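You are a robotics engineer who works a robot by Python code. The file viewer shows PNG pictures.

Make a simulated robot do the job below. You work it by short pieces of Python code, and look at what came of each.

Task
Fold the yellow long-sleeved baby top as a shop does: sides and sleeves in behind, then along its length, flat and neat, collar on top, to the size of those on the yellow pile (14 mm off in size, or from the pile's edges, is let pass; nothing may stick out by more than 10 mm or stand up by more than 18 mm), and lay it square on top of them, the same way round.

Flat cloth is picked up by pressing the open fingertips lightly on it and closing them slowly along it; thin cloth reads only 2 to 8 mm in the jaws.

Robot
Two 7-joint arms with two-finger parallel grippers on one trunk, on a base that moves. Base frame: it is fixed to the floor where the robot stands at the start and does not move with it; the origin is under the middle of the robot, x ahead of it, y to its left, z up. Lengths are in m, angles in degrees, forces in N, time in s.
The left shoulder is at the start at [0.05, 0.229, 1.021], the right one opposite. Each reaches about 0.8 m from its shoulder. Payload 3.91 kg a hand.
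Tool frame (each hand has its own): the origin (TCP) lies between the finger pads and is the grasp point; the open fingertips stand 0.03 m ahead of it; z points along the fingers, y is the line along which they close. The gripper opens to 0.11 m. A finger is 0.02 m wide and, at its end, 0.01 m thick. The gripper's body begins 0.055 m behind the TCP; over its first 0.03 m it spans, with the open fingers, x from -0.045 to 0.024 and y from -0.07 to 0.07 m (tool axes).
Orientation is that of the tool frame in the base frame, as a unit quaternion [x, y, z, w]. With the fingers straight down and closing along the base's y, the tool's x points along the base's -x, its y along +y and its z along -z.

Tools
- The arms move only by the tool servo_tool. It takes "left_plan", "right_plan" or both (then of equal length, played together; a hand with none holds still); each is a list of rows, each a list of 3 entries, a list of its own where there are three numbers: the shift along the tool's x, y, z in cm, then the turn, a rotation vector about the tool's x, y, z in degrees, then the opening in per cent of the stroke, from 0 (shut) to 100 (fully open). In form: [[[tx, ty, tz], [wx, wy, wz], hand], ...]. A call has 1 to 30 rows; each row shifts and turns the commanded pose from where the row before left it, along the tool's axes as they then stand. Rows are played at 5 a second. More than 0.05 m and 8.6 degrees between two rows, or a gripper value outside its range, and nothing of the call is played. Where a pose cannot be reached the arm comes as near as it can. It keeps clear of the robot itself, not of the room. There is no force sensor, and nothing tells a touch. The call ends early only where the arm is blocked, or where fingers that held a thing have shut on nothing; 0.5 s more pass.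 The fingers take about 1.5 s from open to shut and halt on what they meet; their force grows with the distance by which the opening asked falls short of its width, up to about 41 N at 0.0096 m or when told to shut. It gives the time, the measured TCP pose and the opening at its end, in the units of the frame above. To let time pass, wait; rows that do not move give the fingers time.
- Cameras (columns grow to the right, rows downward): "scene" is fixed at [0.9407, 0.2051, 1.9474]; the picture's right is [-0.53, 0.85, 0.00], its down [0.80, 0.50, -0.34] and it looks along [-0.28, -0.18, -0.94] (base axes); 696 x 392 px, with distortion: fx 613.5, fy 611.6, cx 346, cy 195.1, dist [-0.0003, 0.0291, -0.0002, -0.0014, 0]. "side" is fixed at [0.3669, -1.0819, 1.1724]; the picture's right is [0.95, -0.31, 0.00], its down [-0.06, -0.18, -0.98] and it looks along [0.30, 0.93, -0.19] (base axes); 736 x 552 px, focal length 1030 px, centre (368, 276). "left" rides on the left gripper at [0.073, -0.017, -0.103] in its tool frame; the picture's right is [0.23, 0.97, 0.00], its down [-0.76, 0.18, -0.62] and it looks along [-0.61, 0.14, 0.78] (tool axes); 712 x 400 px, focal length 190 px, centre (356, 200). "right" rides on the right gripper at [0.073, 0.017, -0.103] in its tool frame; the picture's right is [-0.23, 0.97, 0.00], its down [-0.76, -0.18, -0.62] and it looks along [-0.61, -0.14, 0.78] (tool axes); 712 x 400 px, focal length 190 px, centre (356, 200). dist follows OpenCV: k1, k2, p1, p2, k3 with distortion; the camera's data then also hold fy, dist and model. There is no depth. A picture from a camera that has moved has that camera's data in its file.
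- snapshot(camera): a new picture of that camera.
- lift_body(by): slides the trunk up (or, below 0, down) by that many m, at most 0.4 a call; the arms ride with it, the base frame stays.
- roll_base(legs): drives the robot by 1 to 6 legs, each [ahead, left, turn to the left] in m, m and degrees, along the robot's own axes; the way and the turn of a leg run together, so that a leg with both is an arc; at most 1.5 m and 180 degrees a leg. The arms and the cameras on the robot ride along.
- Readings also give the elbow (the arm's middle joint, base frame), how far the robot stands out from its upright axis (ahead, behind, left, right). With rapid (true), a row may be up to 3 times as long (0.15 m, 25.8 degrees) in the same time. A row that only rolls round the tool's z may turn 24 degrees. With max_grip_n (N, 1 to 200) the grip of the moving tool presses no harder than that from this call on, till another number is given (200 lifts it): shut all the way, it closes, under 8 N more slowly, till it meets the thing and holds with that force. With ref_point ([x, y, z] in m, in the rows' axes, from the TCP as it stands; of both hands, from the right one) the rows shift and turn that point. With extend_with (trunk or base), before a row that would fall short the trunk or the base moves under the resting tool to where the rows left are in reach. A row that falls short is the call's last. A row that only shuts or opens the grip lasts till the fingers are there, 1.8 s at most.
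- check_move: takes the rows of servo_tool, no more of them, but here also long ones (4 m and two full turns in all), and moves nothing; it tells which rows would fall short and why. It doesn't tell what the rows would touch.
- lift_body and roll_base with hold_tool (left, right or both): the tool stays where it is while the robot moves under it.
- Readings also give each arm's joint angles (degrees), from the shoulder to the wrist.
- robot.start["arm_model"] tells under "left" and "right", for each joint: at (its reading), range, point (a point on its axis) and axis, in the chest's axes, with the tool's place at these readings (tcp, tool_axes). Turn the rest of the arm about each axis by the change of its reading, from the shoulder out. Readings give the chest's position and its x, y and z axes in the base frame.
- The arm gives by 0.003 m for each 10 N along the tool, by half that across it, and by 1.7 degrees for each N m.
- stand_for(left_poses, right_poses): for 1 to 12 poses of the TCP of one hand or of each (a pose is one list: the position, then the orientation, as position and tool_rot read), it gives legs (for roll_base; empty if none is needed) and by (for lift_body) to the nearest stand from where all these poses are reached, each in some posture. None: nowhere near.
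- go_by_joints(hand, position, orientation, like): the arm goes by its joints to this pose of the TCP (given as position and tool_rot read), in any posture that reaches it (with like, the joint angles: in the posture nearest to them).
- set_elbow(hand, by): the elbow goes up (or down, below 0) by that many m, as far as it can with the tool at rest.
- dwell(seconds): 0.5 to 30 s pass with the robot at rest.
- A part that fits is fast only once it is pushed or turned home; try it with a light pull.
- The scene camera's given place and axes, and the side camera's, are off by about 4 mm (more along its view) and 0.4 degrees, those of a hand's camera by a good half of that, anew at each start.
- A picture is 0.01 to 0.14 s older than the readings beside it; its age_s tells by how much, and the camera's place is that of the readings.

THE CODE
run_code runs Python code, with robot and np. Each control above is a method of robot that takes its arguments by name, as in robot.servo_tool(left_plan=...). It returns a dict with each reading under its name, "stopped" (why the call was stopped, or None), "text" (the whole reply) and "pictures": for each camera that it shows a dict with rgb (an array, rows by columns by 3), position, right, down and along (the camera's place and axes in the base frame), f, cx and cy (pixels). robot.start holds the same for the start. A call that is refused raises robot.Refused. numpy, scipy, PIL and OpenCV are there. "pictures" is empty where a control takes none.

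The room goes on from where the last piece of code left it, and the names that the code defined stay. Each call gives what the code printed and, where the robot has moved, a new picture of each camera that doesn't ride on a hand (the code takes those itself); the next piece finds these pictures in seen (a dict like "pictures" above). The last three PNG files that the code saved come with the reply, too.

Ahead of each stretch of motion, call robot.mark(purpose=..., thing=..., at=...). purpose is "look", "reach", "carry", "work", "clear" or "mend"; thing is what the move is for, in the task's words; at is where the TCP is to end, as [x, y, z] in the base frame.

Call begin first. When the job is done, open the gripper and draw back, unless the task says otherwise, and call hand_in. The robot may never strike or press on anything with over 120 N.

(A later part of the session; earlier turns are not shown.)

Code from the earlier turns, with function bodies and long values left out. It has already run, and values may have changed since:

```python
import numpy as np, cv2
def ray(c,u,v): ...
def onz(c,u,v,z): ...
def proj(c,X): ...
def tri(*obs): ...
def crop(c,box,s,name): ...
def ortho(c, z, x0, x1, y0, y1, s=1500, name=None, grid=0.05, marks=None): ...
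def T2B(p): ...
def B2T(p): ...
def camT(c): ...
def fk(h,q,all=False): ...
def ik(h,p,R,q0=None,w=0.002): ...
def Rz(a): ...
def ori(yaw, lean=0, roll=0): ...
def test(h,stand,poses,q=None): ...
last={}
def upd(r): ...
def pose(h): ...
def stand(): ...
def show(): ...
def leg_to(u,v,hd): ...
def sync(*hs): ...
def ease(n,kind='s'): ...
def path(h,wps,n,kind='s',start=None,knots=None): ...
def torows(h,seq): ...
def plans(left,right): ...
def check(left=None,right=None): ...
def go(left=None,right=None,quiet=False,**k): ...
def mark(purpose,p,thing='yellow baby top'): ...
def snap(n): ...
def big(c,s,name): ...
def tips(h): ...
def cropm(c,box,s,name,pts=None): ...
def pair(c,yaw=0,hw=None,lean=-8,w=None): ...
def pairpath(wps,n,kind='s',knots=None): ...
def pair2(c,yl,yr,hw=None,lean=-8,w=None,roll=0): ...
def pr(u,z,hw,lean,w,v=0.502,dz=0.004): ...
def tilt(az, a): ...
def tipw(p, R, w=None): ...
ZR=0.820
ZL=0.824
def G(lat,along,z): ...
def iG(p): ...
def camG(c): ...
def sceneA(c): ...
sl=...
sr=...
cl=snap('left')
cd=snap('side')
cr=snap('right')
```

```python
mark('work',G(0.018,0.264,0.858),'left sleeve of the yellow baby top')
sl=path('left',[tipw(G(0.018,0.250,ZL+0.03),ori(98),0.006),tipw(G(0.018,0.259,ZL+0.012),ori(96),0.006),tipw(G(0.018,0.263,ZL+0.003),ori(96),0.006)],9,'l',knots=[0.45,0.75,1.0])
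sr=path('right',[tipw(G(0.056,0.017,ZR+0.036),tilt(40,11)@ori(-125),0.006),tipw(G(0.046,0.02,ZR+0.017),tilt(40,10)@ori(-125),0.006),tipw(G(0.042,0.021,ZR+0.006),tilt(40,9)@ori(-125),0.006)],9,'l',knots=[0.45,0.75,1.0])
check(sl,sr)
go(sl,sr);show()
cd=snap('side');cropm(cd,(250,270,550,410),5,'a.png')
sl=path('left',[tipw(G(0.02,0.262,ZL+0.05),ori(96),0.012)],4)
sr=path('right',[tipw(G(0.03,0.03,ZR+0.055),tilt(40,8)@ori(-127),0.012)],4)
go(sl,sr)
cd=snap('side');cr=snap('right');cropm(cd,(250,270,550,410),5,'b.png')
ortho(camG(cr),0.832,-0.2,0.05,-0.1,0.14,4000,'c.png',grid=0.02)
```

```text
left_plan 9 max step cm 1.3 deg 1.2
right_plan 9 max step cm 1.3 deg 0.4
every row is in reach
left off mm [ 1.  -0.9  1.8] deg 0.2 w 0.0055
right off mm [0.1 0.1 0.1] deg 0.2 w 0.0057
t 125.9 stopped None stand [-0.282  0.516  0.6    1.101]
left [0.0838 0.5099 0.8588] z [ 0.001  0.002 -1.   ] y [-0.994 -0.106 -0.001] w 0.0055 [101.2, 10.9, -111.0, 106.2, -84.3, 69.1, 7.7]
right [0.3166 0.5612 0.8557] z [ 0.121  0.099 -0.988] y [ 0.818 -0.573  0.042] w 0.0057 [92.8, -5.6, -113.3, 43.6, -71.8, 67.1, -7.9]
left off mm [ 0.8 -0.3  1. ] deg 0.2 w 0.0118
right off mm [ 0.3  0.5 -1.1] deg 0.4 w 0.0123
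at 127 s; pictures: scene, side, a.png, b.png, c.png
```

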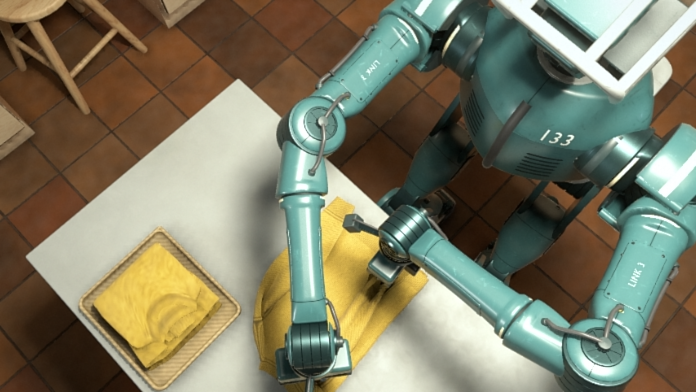

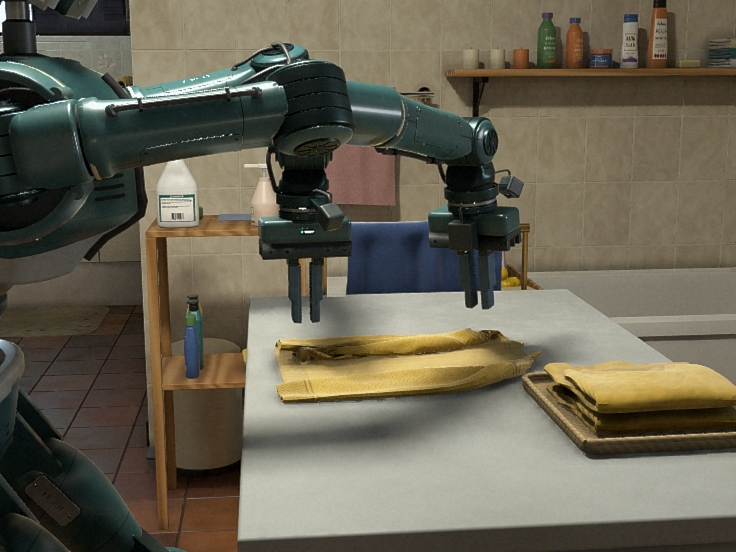

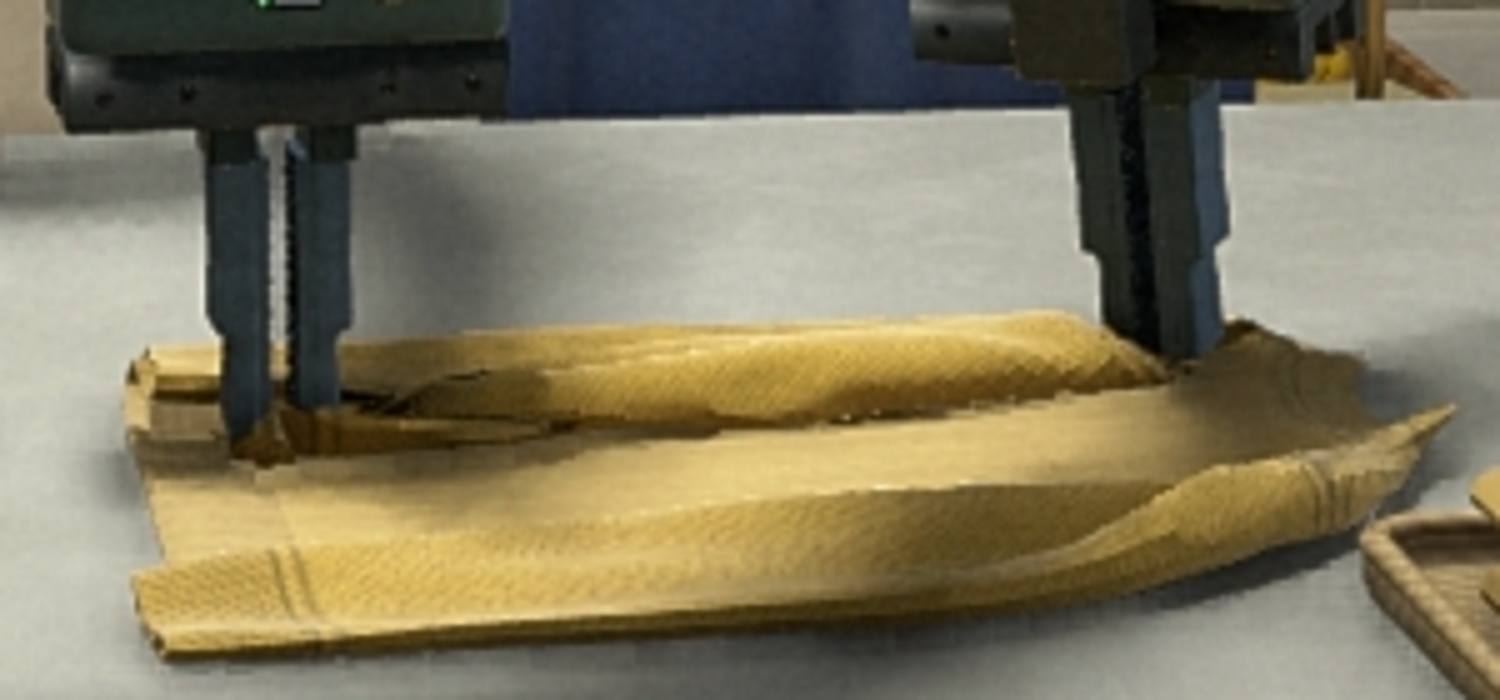

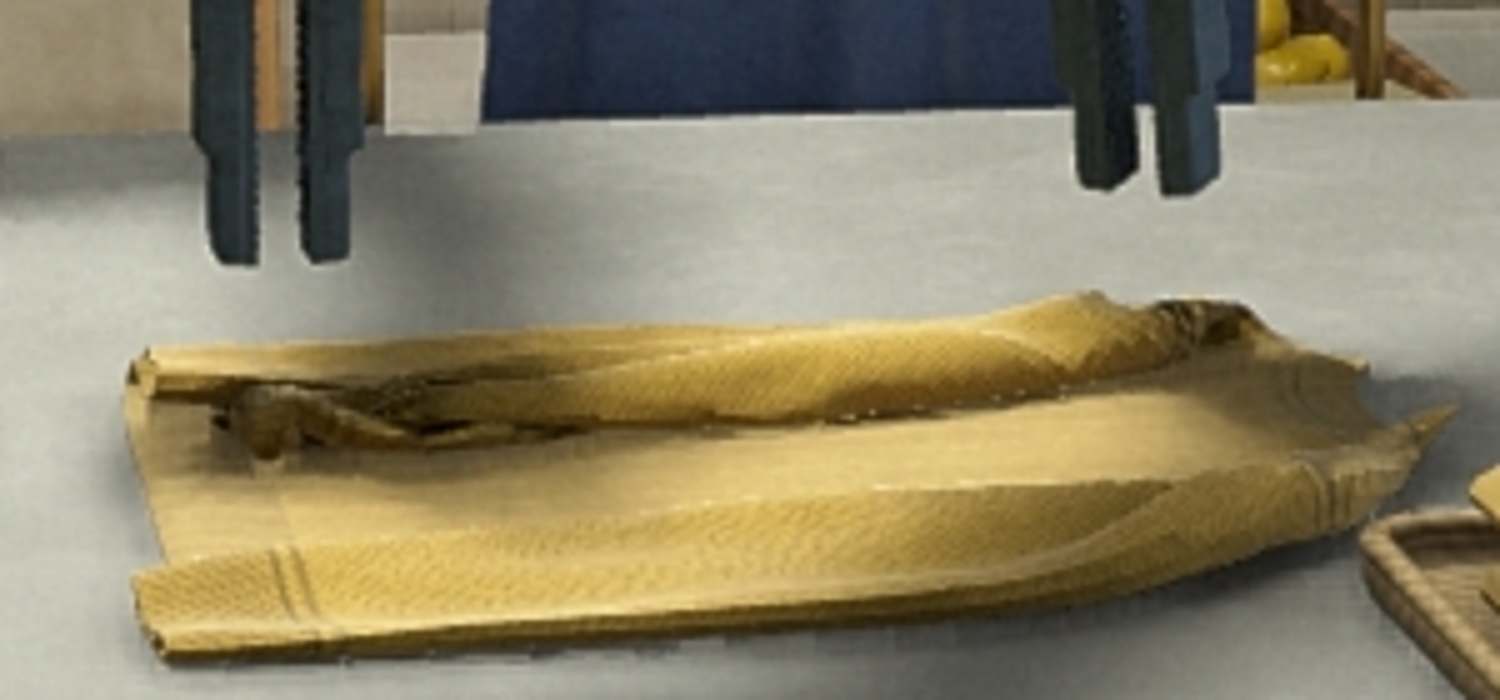

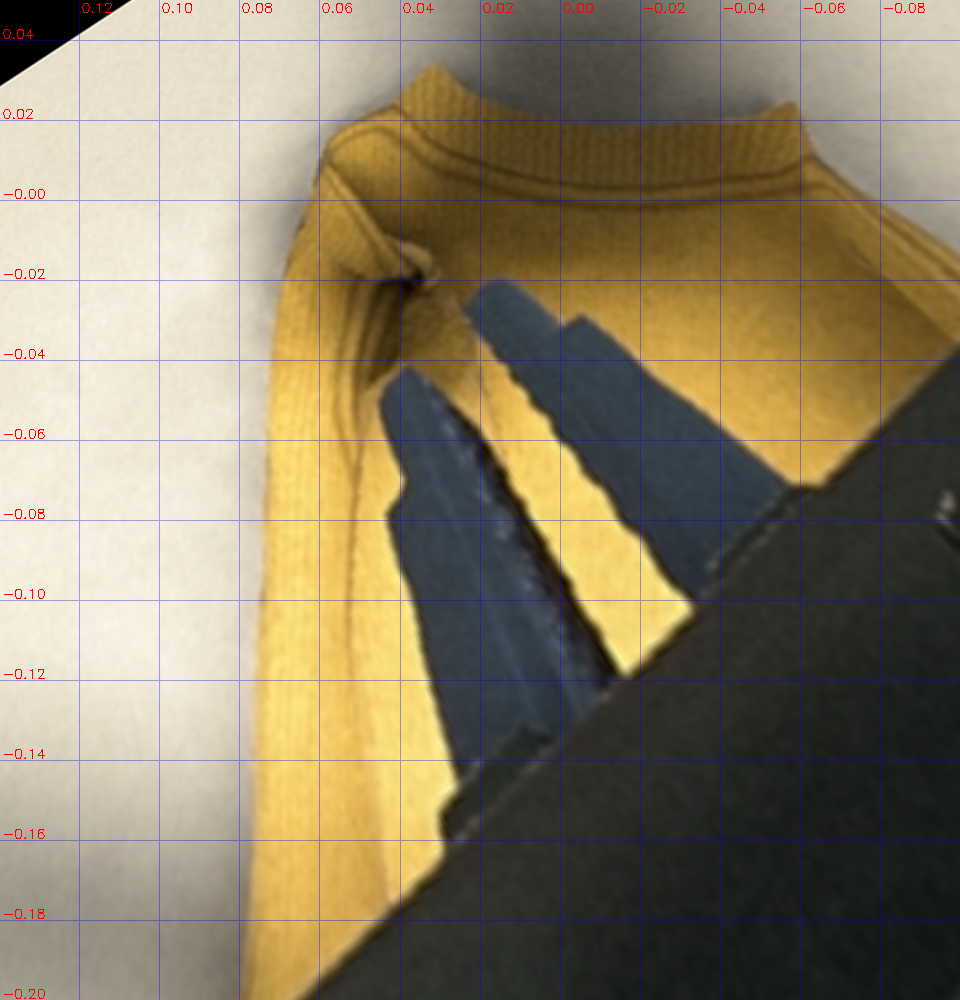

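```python
N=G(-0.0095,-0.016,0);ang=3.8;print(N)
sr=path('right',[tipw(G(-0.04,0.075,ZR+0.07),ori(-150),0.03),tipw(G(-0.10,0.10,ZR+0.055),ori(-176),0.034)],13)
sl=path('left',[tipw(G(-0.03,0.285,ZL+0.06),ori(145),0.022),tipw(G(-0.085,0.293,ZL+0.045),ori(184),0.028)],13)
check(sl,sr)
mark('reach',G(-0.10,0.10,0.856),'right side of the yellow baby top')
go(sl,sr);show()
cl=snap('left');cd=snap('side');cr=snap('right');cs=snap('scene')
ortho(camG(cr),0.832,-0.17,0.04,-0.19,0.09,4400,'a.png',grid=0.02)
ortho(camG(cl),0.830,-0.36,-0.16,-0.19,0.1,4400,'b.png',grid=0.02);cropm(cl,(160,0,560,260),3,'c.png')
```

```text
[0.3630385  0.51752072 0.        ]
left_plan 13 max step cm 1.1 deg 8.9
right_plan 13 max step cm 1.5 deg 5.0
every row is in reach
Traceback (most recent call last):
  File "code52", line 7, in <module>
    go(sl,sr);show()
    ~~^^^^^^^
  File "code9", line 43, in go
    r=upd(robot.servo_tool(**plans(left,right),**k))
          ~~~~~~~~~~~~~~~~^^^^^^^^^^^^^^^^^^^^^^^^^
Refused: row 6 steps farther than a row can; nothing moved
at 127 s; pictures: scene, side
```

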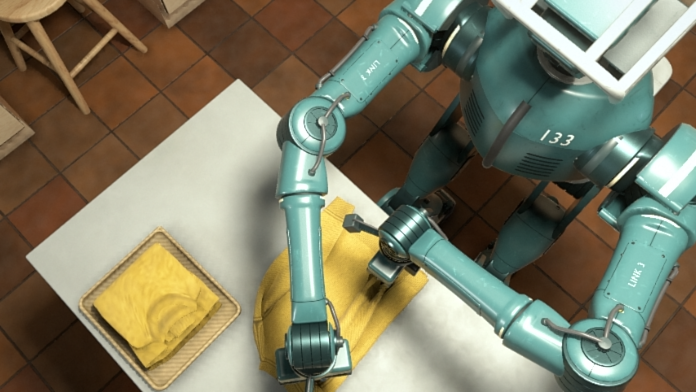

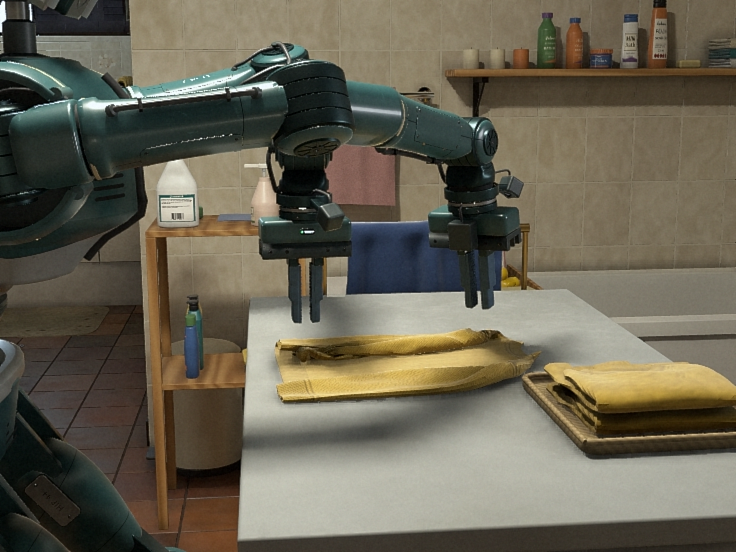

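```python
sr=path('right',[tipw(G(-0.04,0.075,ZR+0.07),ori(-150),0.03),tipw(G(-0.10,0.10,ZR+0.055),ori(-176),0.034)],15)
sl=path('left',[tipw(G(-0.03,0.285,ZL+0.06),ori(145),0.022),tipw(G(-0.085,0.293,ZL+0.045),ori(184),0.028)],15)
go(sl,sr);show()
cl=snap('left');cd=snap('side');cr=snap('right');cs=snap('scene')
ortho(camG(cr),0.832,-0.17,0.04,-0.19,0.09,4400,'a.png',grid=0.02)
ortho(camG(cl),0.830,-0.36,-0.16,-0.19,0.1,4400,'b.png',grid=0.02);cropm(cl,(160,0,560,260),3,'c.png')
```

```text
left off mm [ 0.6 -0.7  0.6] deg 0.2 w 0.0293
right off mm [ 0.8 -0.1 -0.8] deg 0.2 w 0.0323
t 130.3 stopped None stand [-0.282  0.516  0.6    1.101]
left [0.0769 0.4126 0.8996] z [-0.001  0.004 -1.   ] y [ 0.069 -0.998 -0.004] w 0.0293 [108.8, -7.1, -109.9, 91.1, -70.3, 68.7, 94.3]
right [0.2707 0.411  0.9042] z [-0.001  0.004 -1.   ] y [ 0.071 -0.997 -0.004] w 0.0323 [107.2, 18.6, -120.5, 73.9, -66.3, 71.8, 43.6]
at 130 s; pictures: scene, side, a.png, b.png, c.png
```

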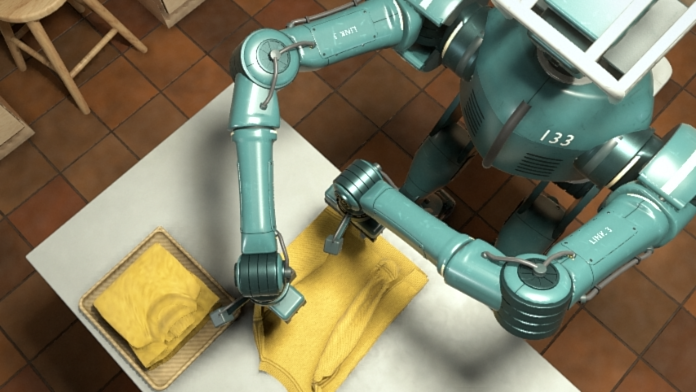

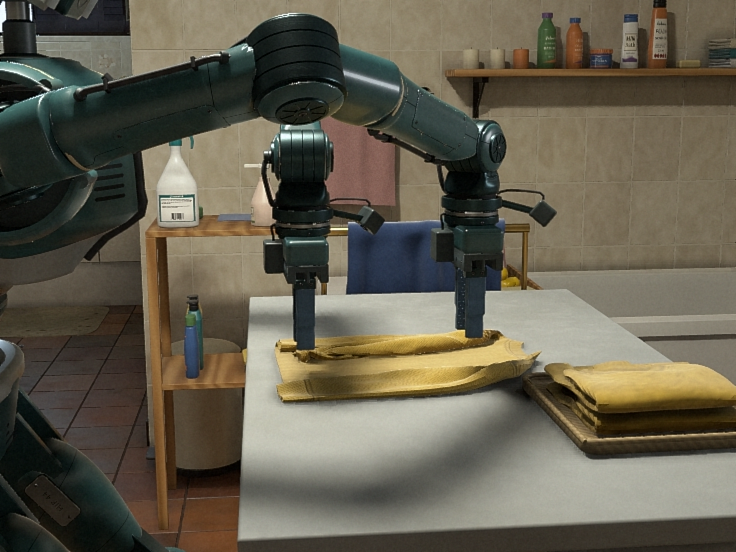

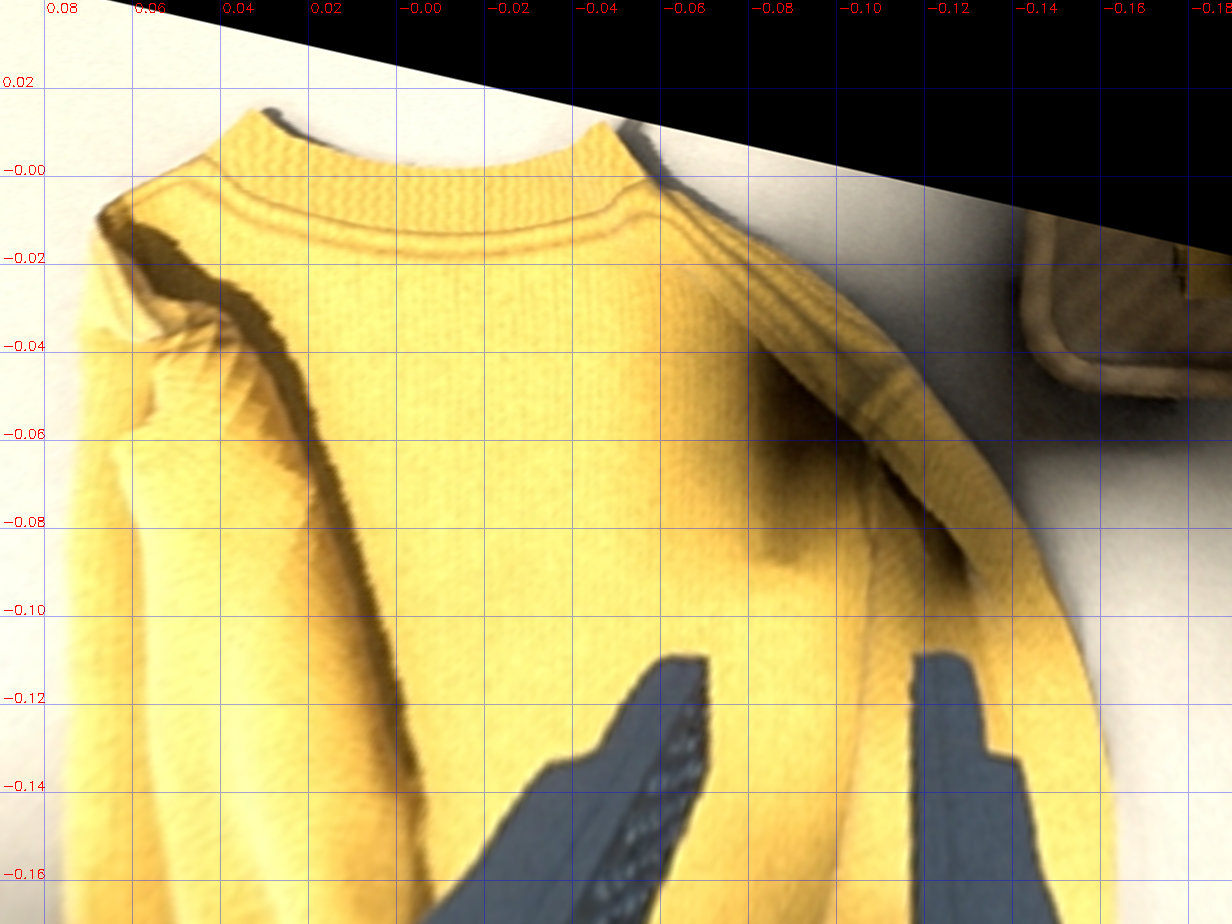

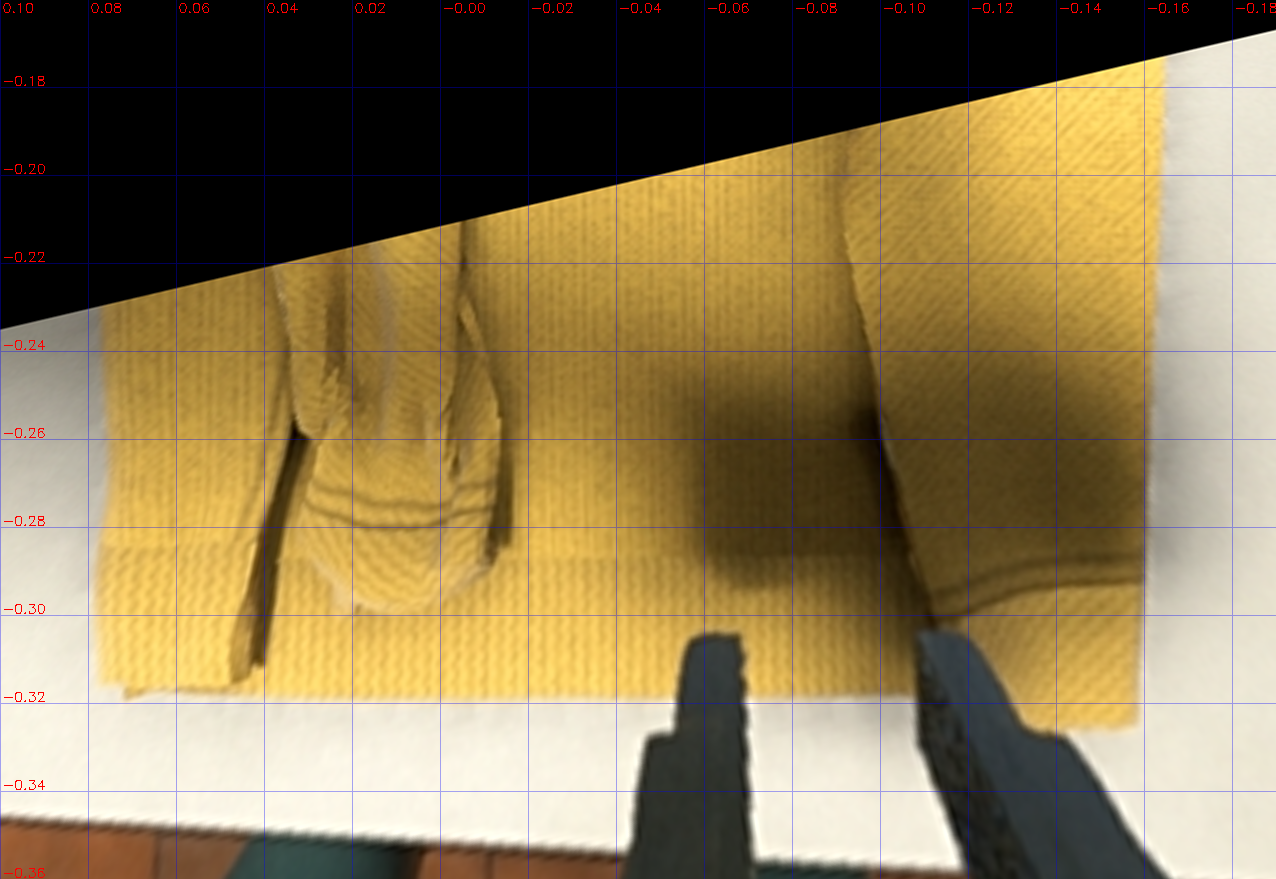

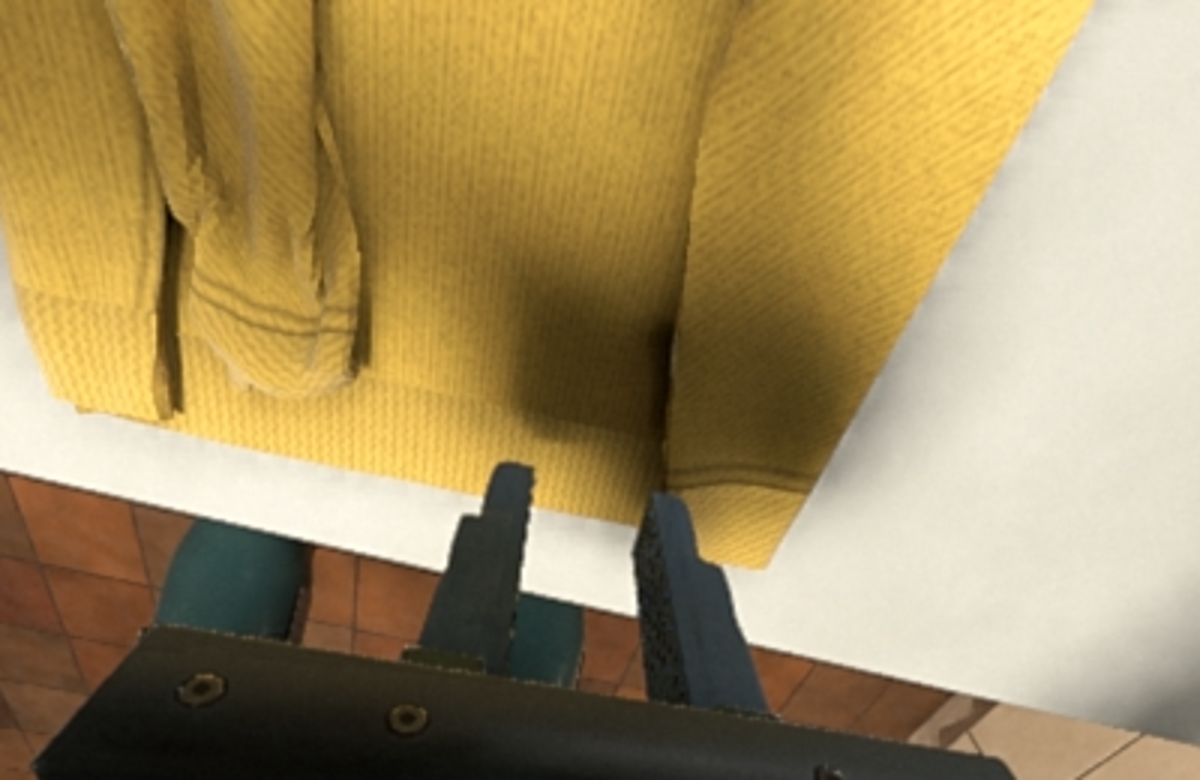

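```python
sl=path('left',[tipw(G(-0.076,0.297,ZL+0.016),ori(184),0.028),tipw(G(-0.081,0.297,ZL+0.0065),ori(184),0.028),tipw(G(-0.122,0.297,ZL+0.0065),ori(184),0.028)],12,'l',knots=[0.25,0.42,1.0])
sr=path('right',[tipw(G(-0.109,0.10,ZR+0.028),ori(-176),0.034)],12)
go(sl,sr);show()
cl=snap('left');cd=snap('side');cr=snap('right')
cropm(cr,(200,0,520,240),4,'a.png')
cropm(cl,(220,40,500,240),4,'b.png');cropm(cd,(250,290,550,420),5,'c.png')
```

```text
left off mm [ 0.7 -0.   0.7] deg 0.4 w 0.0293
right off mm [ 0.4  0.5 -1.2] deg 0.2 w 0.0323
t 133.2 stopped None stand [-0.282  0.516  0.6    1.101]
left [0.0754 0.3761 0.8612] z [-0.003  0.004 -1.   ] y [ 0.065 -0.998 -0.004] w 0.0293 [104.0, -15.0, -112.8, 82.3, -71.5, 66.7, 93.7]
right [0.2709 0.4026 0.8768] z [-0.     0.002 -1.   ] y [ 0.073 -0.997 -0.002] w 0.0323 [104.6, 19.4, -121.6, 74.0, -68.0, 69.2, 43.2]
at 133 s; pictures: scene, side, a.png, b.png, c.png
```

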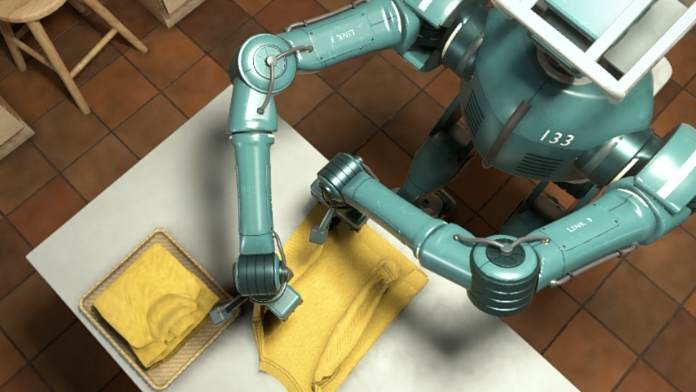

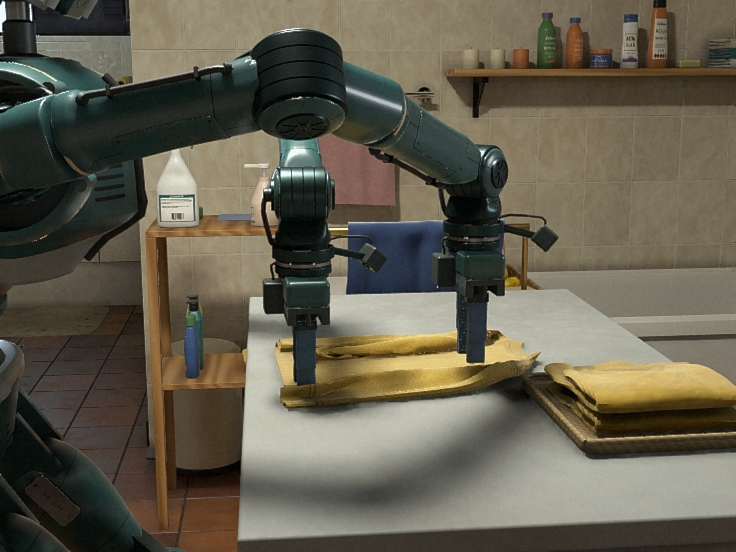

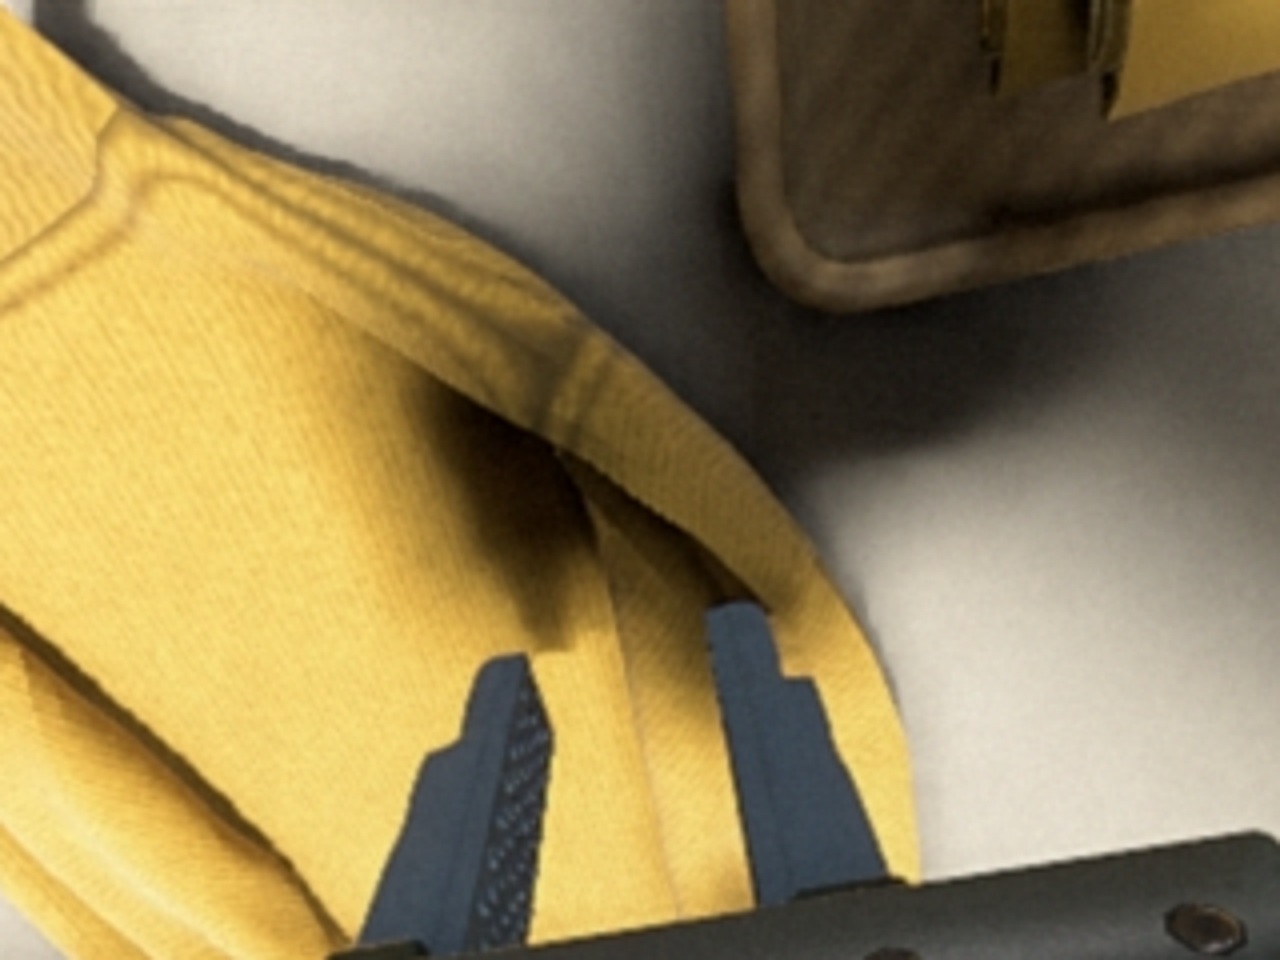

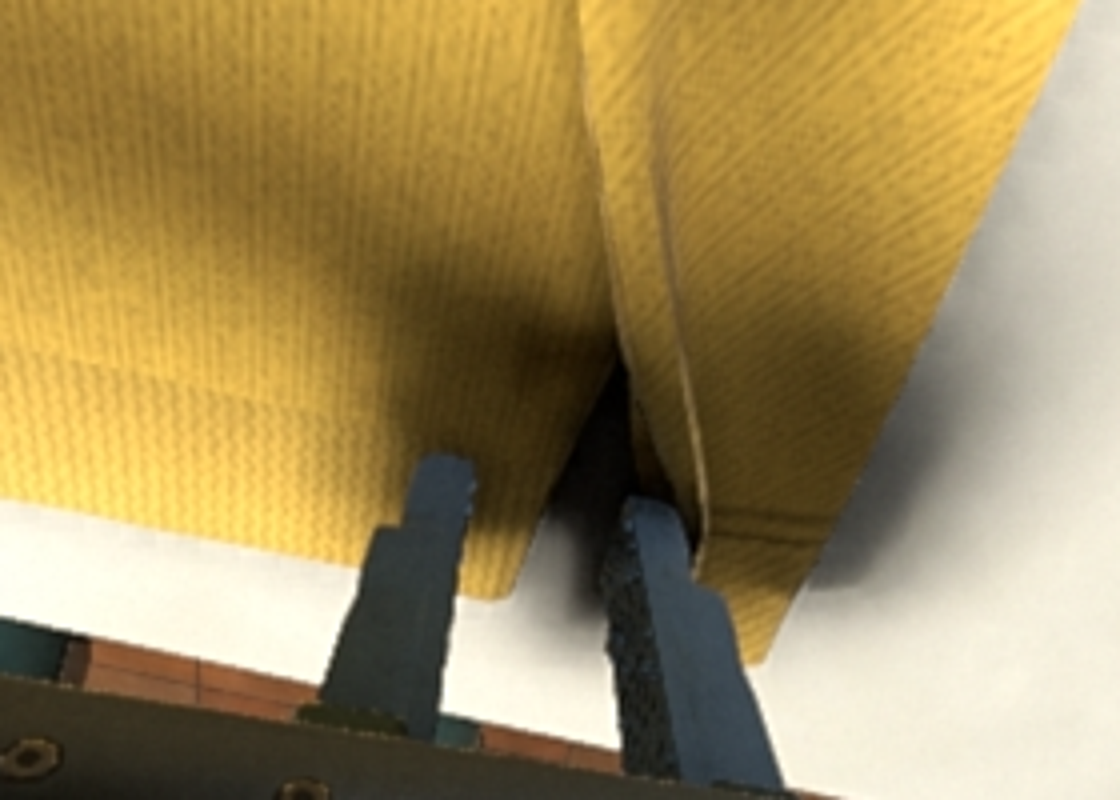

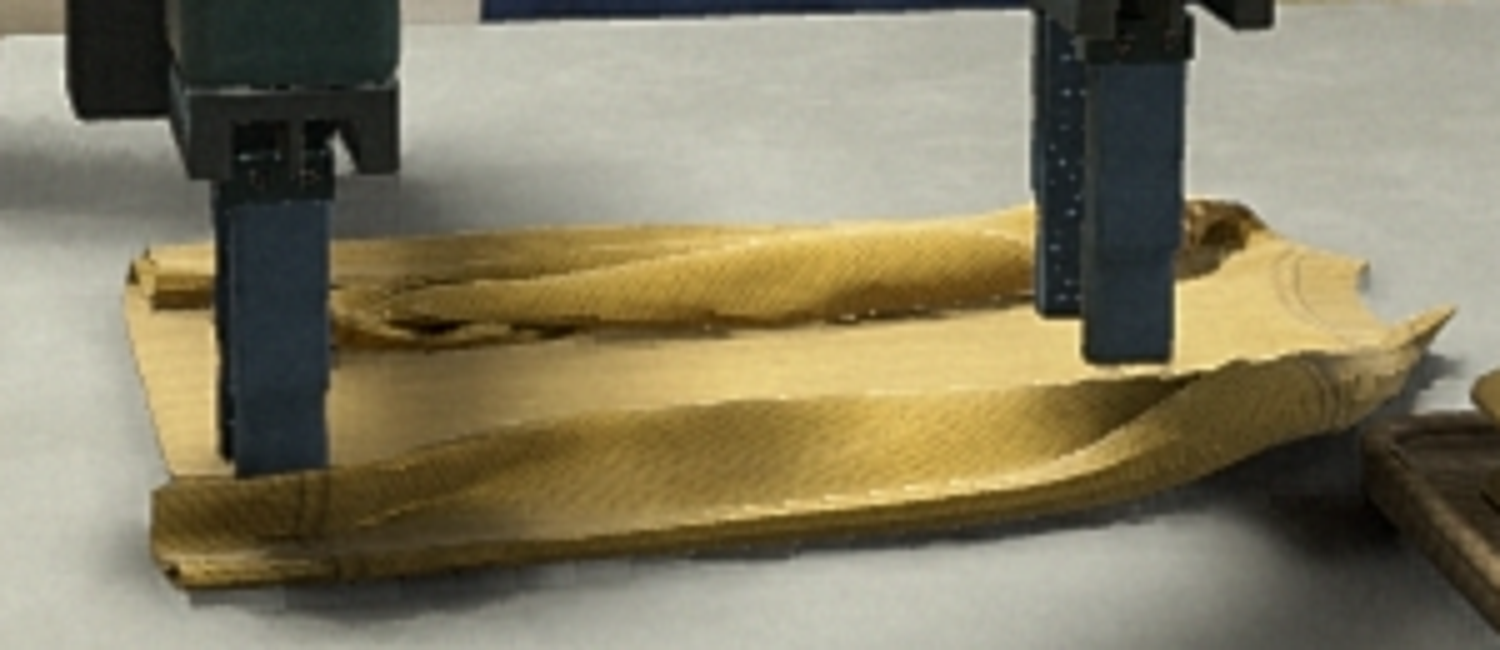

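```python
import inspect
show()
cs=snap('scene'); cl=snap('left'); cr=snap('right')
ortho(camG(sceneA(cs)),0.826,-0.40,0.06,-0.26,0.20,2000,'a.png',grid=0.02)
big(cl,2,'b.png'); big(cr,2,'c.png')
```

```text
t 133.2 stopped None stand [-0.282  0.516  0.6    1.101]
left [0.0754 0.3761 0.8612] z [-0.003  0.004 -1.   ] y [ 0.065 -0.998 -0.004] w 0.0293 [104.0, -15.0, -112.8, 82.3, -71.5, 66.7, 93.7]
right [0.2709 0.4026 0.8768] z [-0.     0.002 -1.   ] y [ 0.073 -0.997 -0.002] w 0.0323 [104.6, 19.4, -121.6, 74.0, -68.0, 69.2, 43.2]
at 133 s; pictures: a.png, b.png, c.png
```

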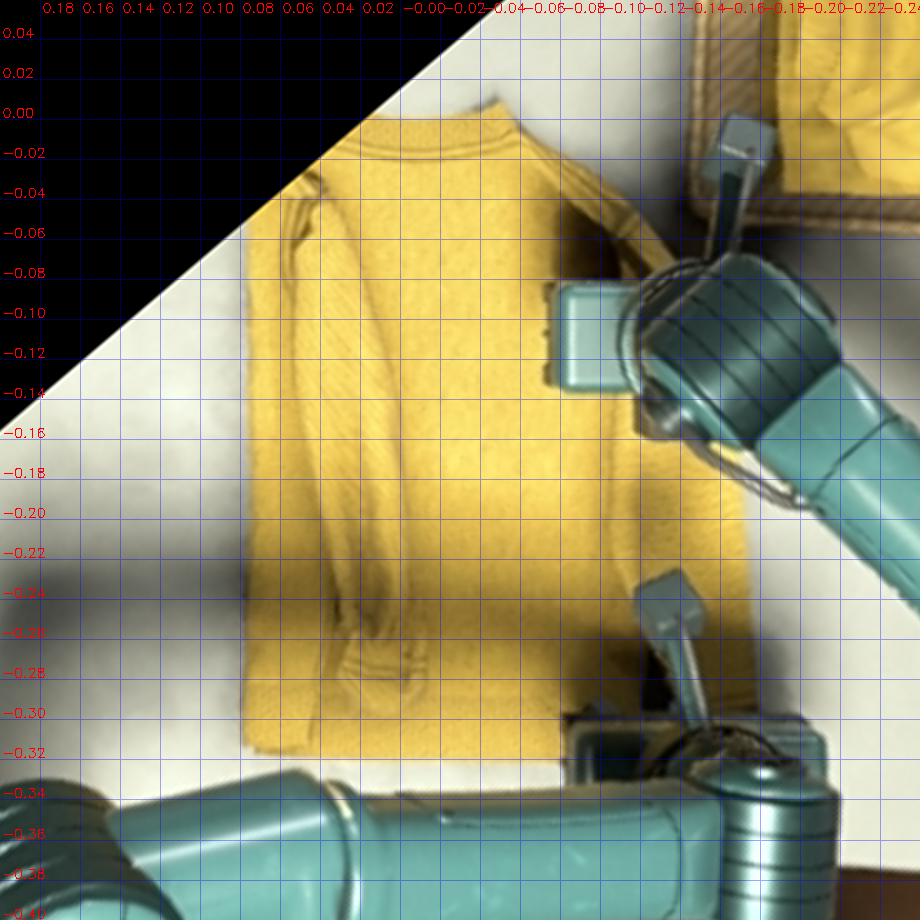

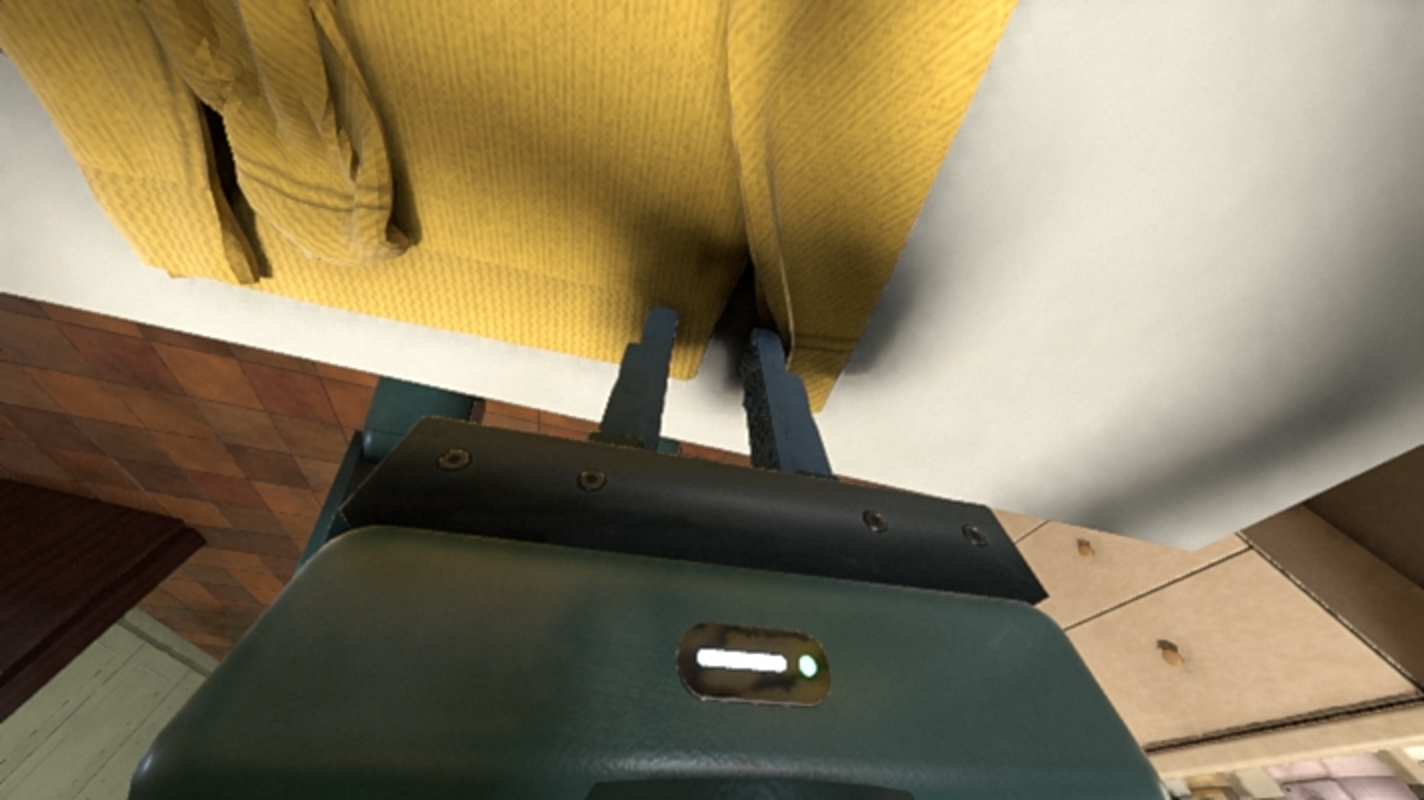

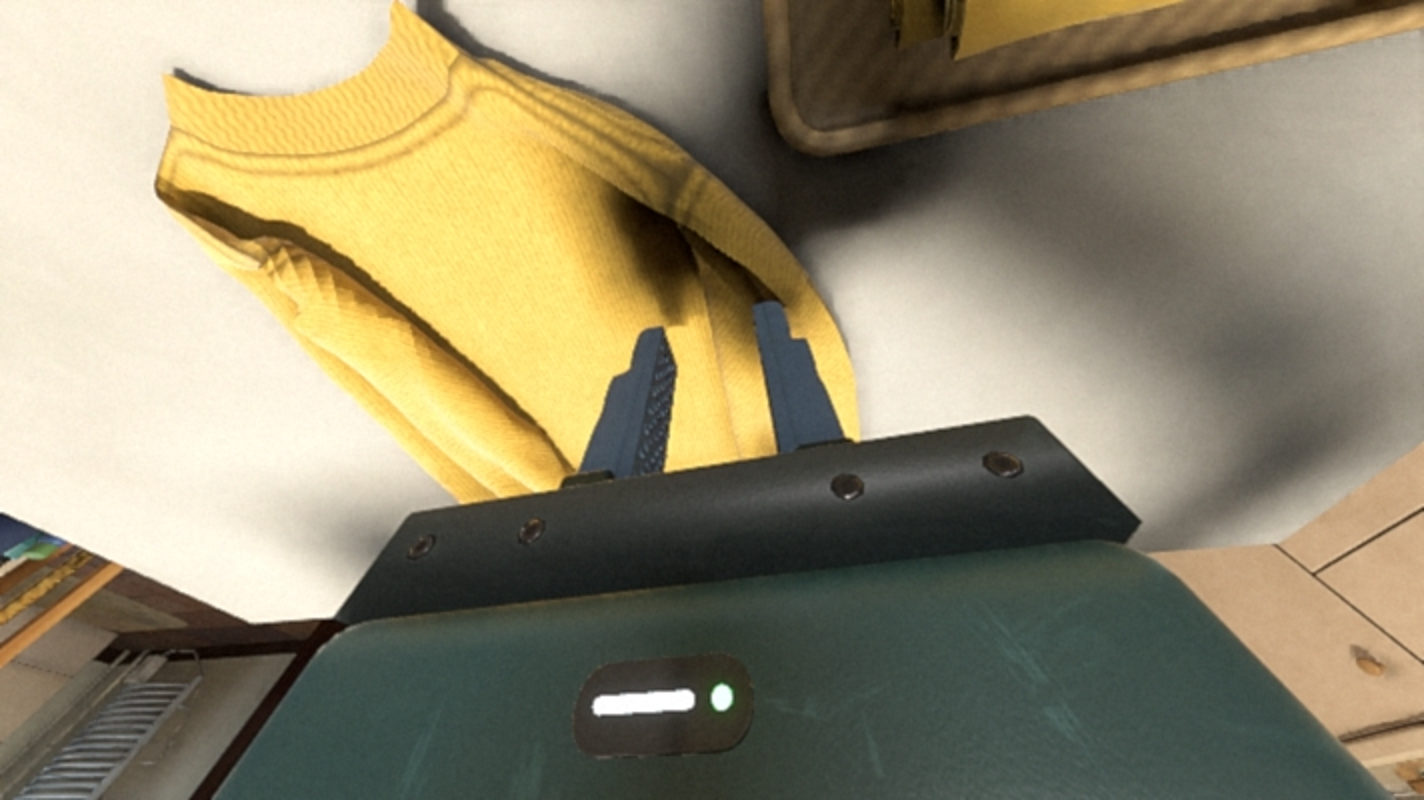

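```python
cd=snap('side')
pts=[G(-0.107,0.10,0.82),G(-0.118,0.318,0.82),G(-0.047,-0.013,0.82)]
print([np.round(proj(cd,p)) for p in pts])
big(cd,2,'a.png')
ortho(camG(cl),0.826,-0.36,-0.16,-0.19,0.10,4000,'b.png',grid=0.02)
ortho(camG(cr),0.835,-0.17,0.04,-0.19,0.09,4400,'c.png',grid=0.02)
```

```text
[array([[475., 379.]]), array([[293., 391.]]), array([[549., 362.]])]
at 133 s; pictures: a.png, b.png, c.png
```

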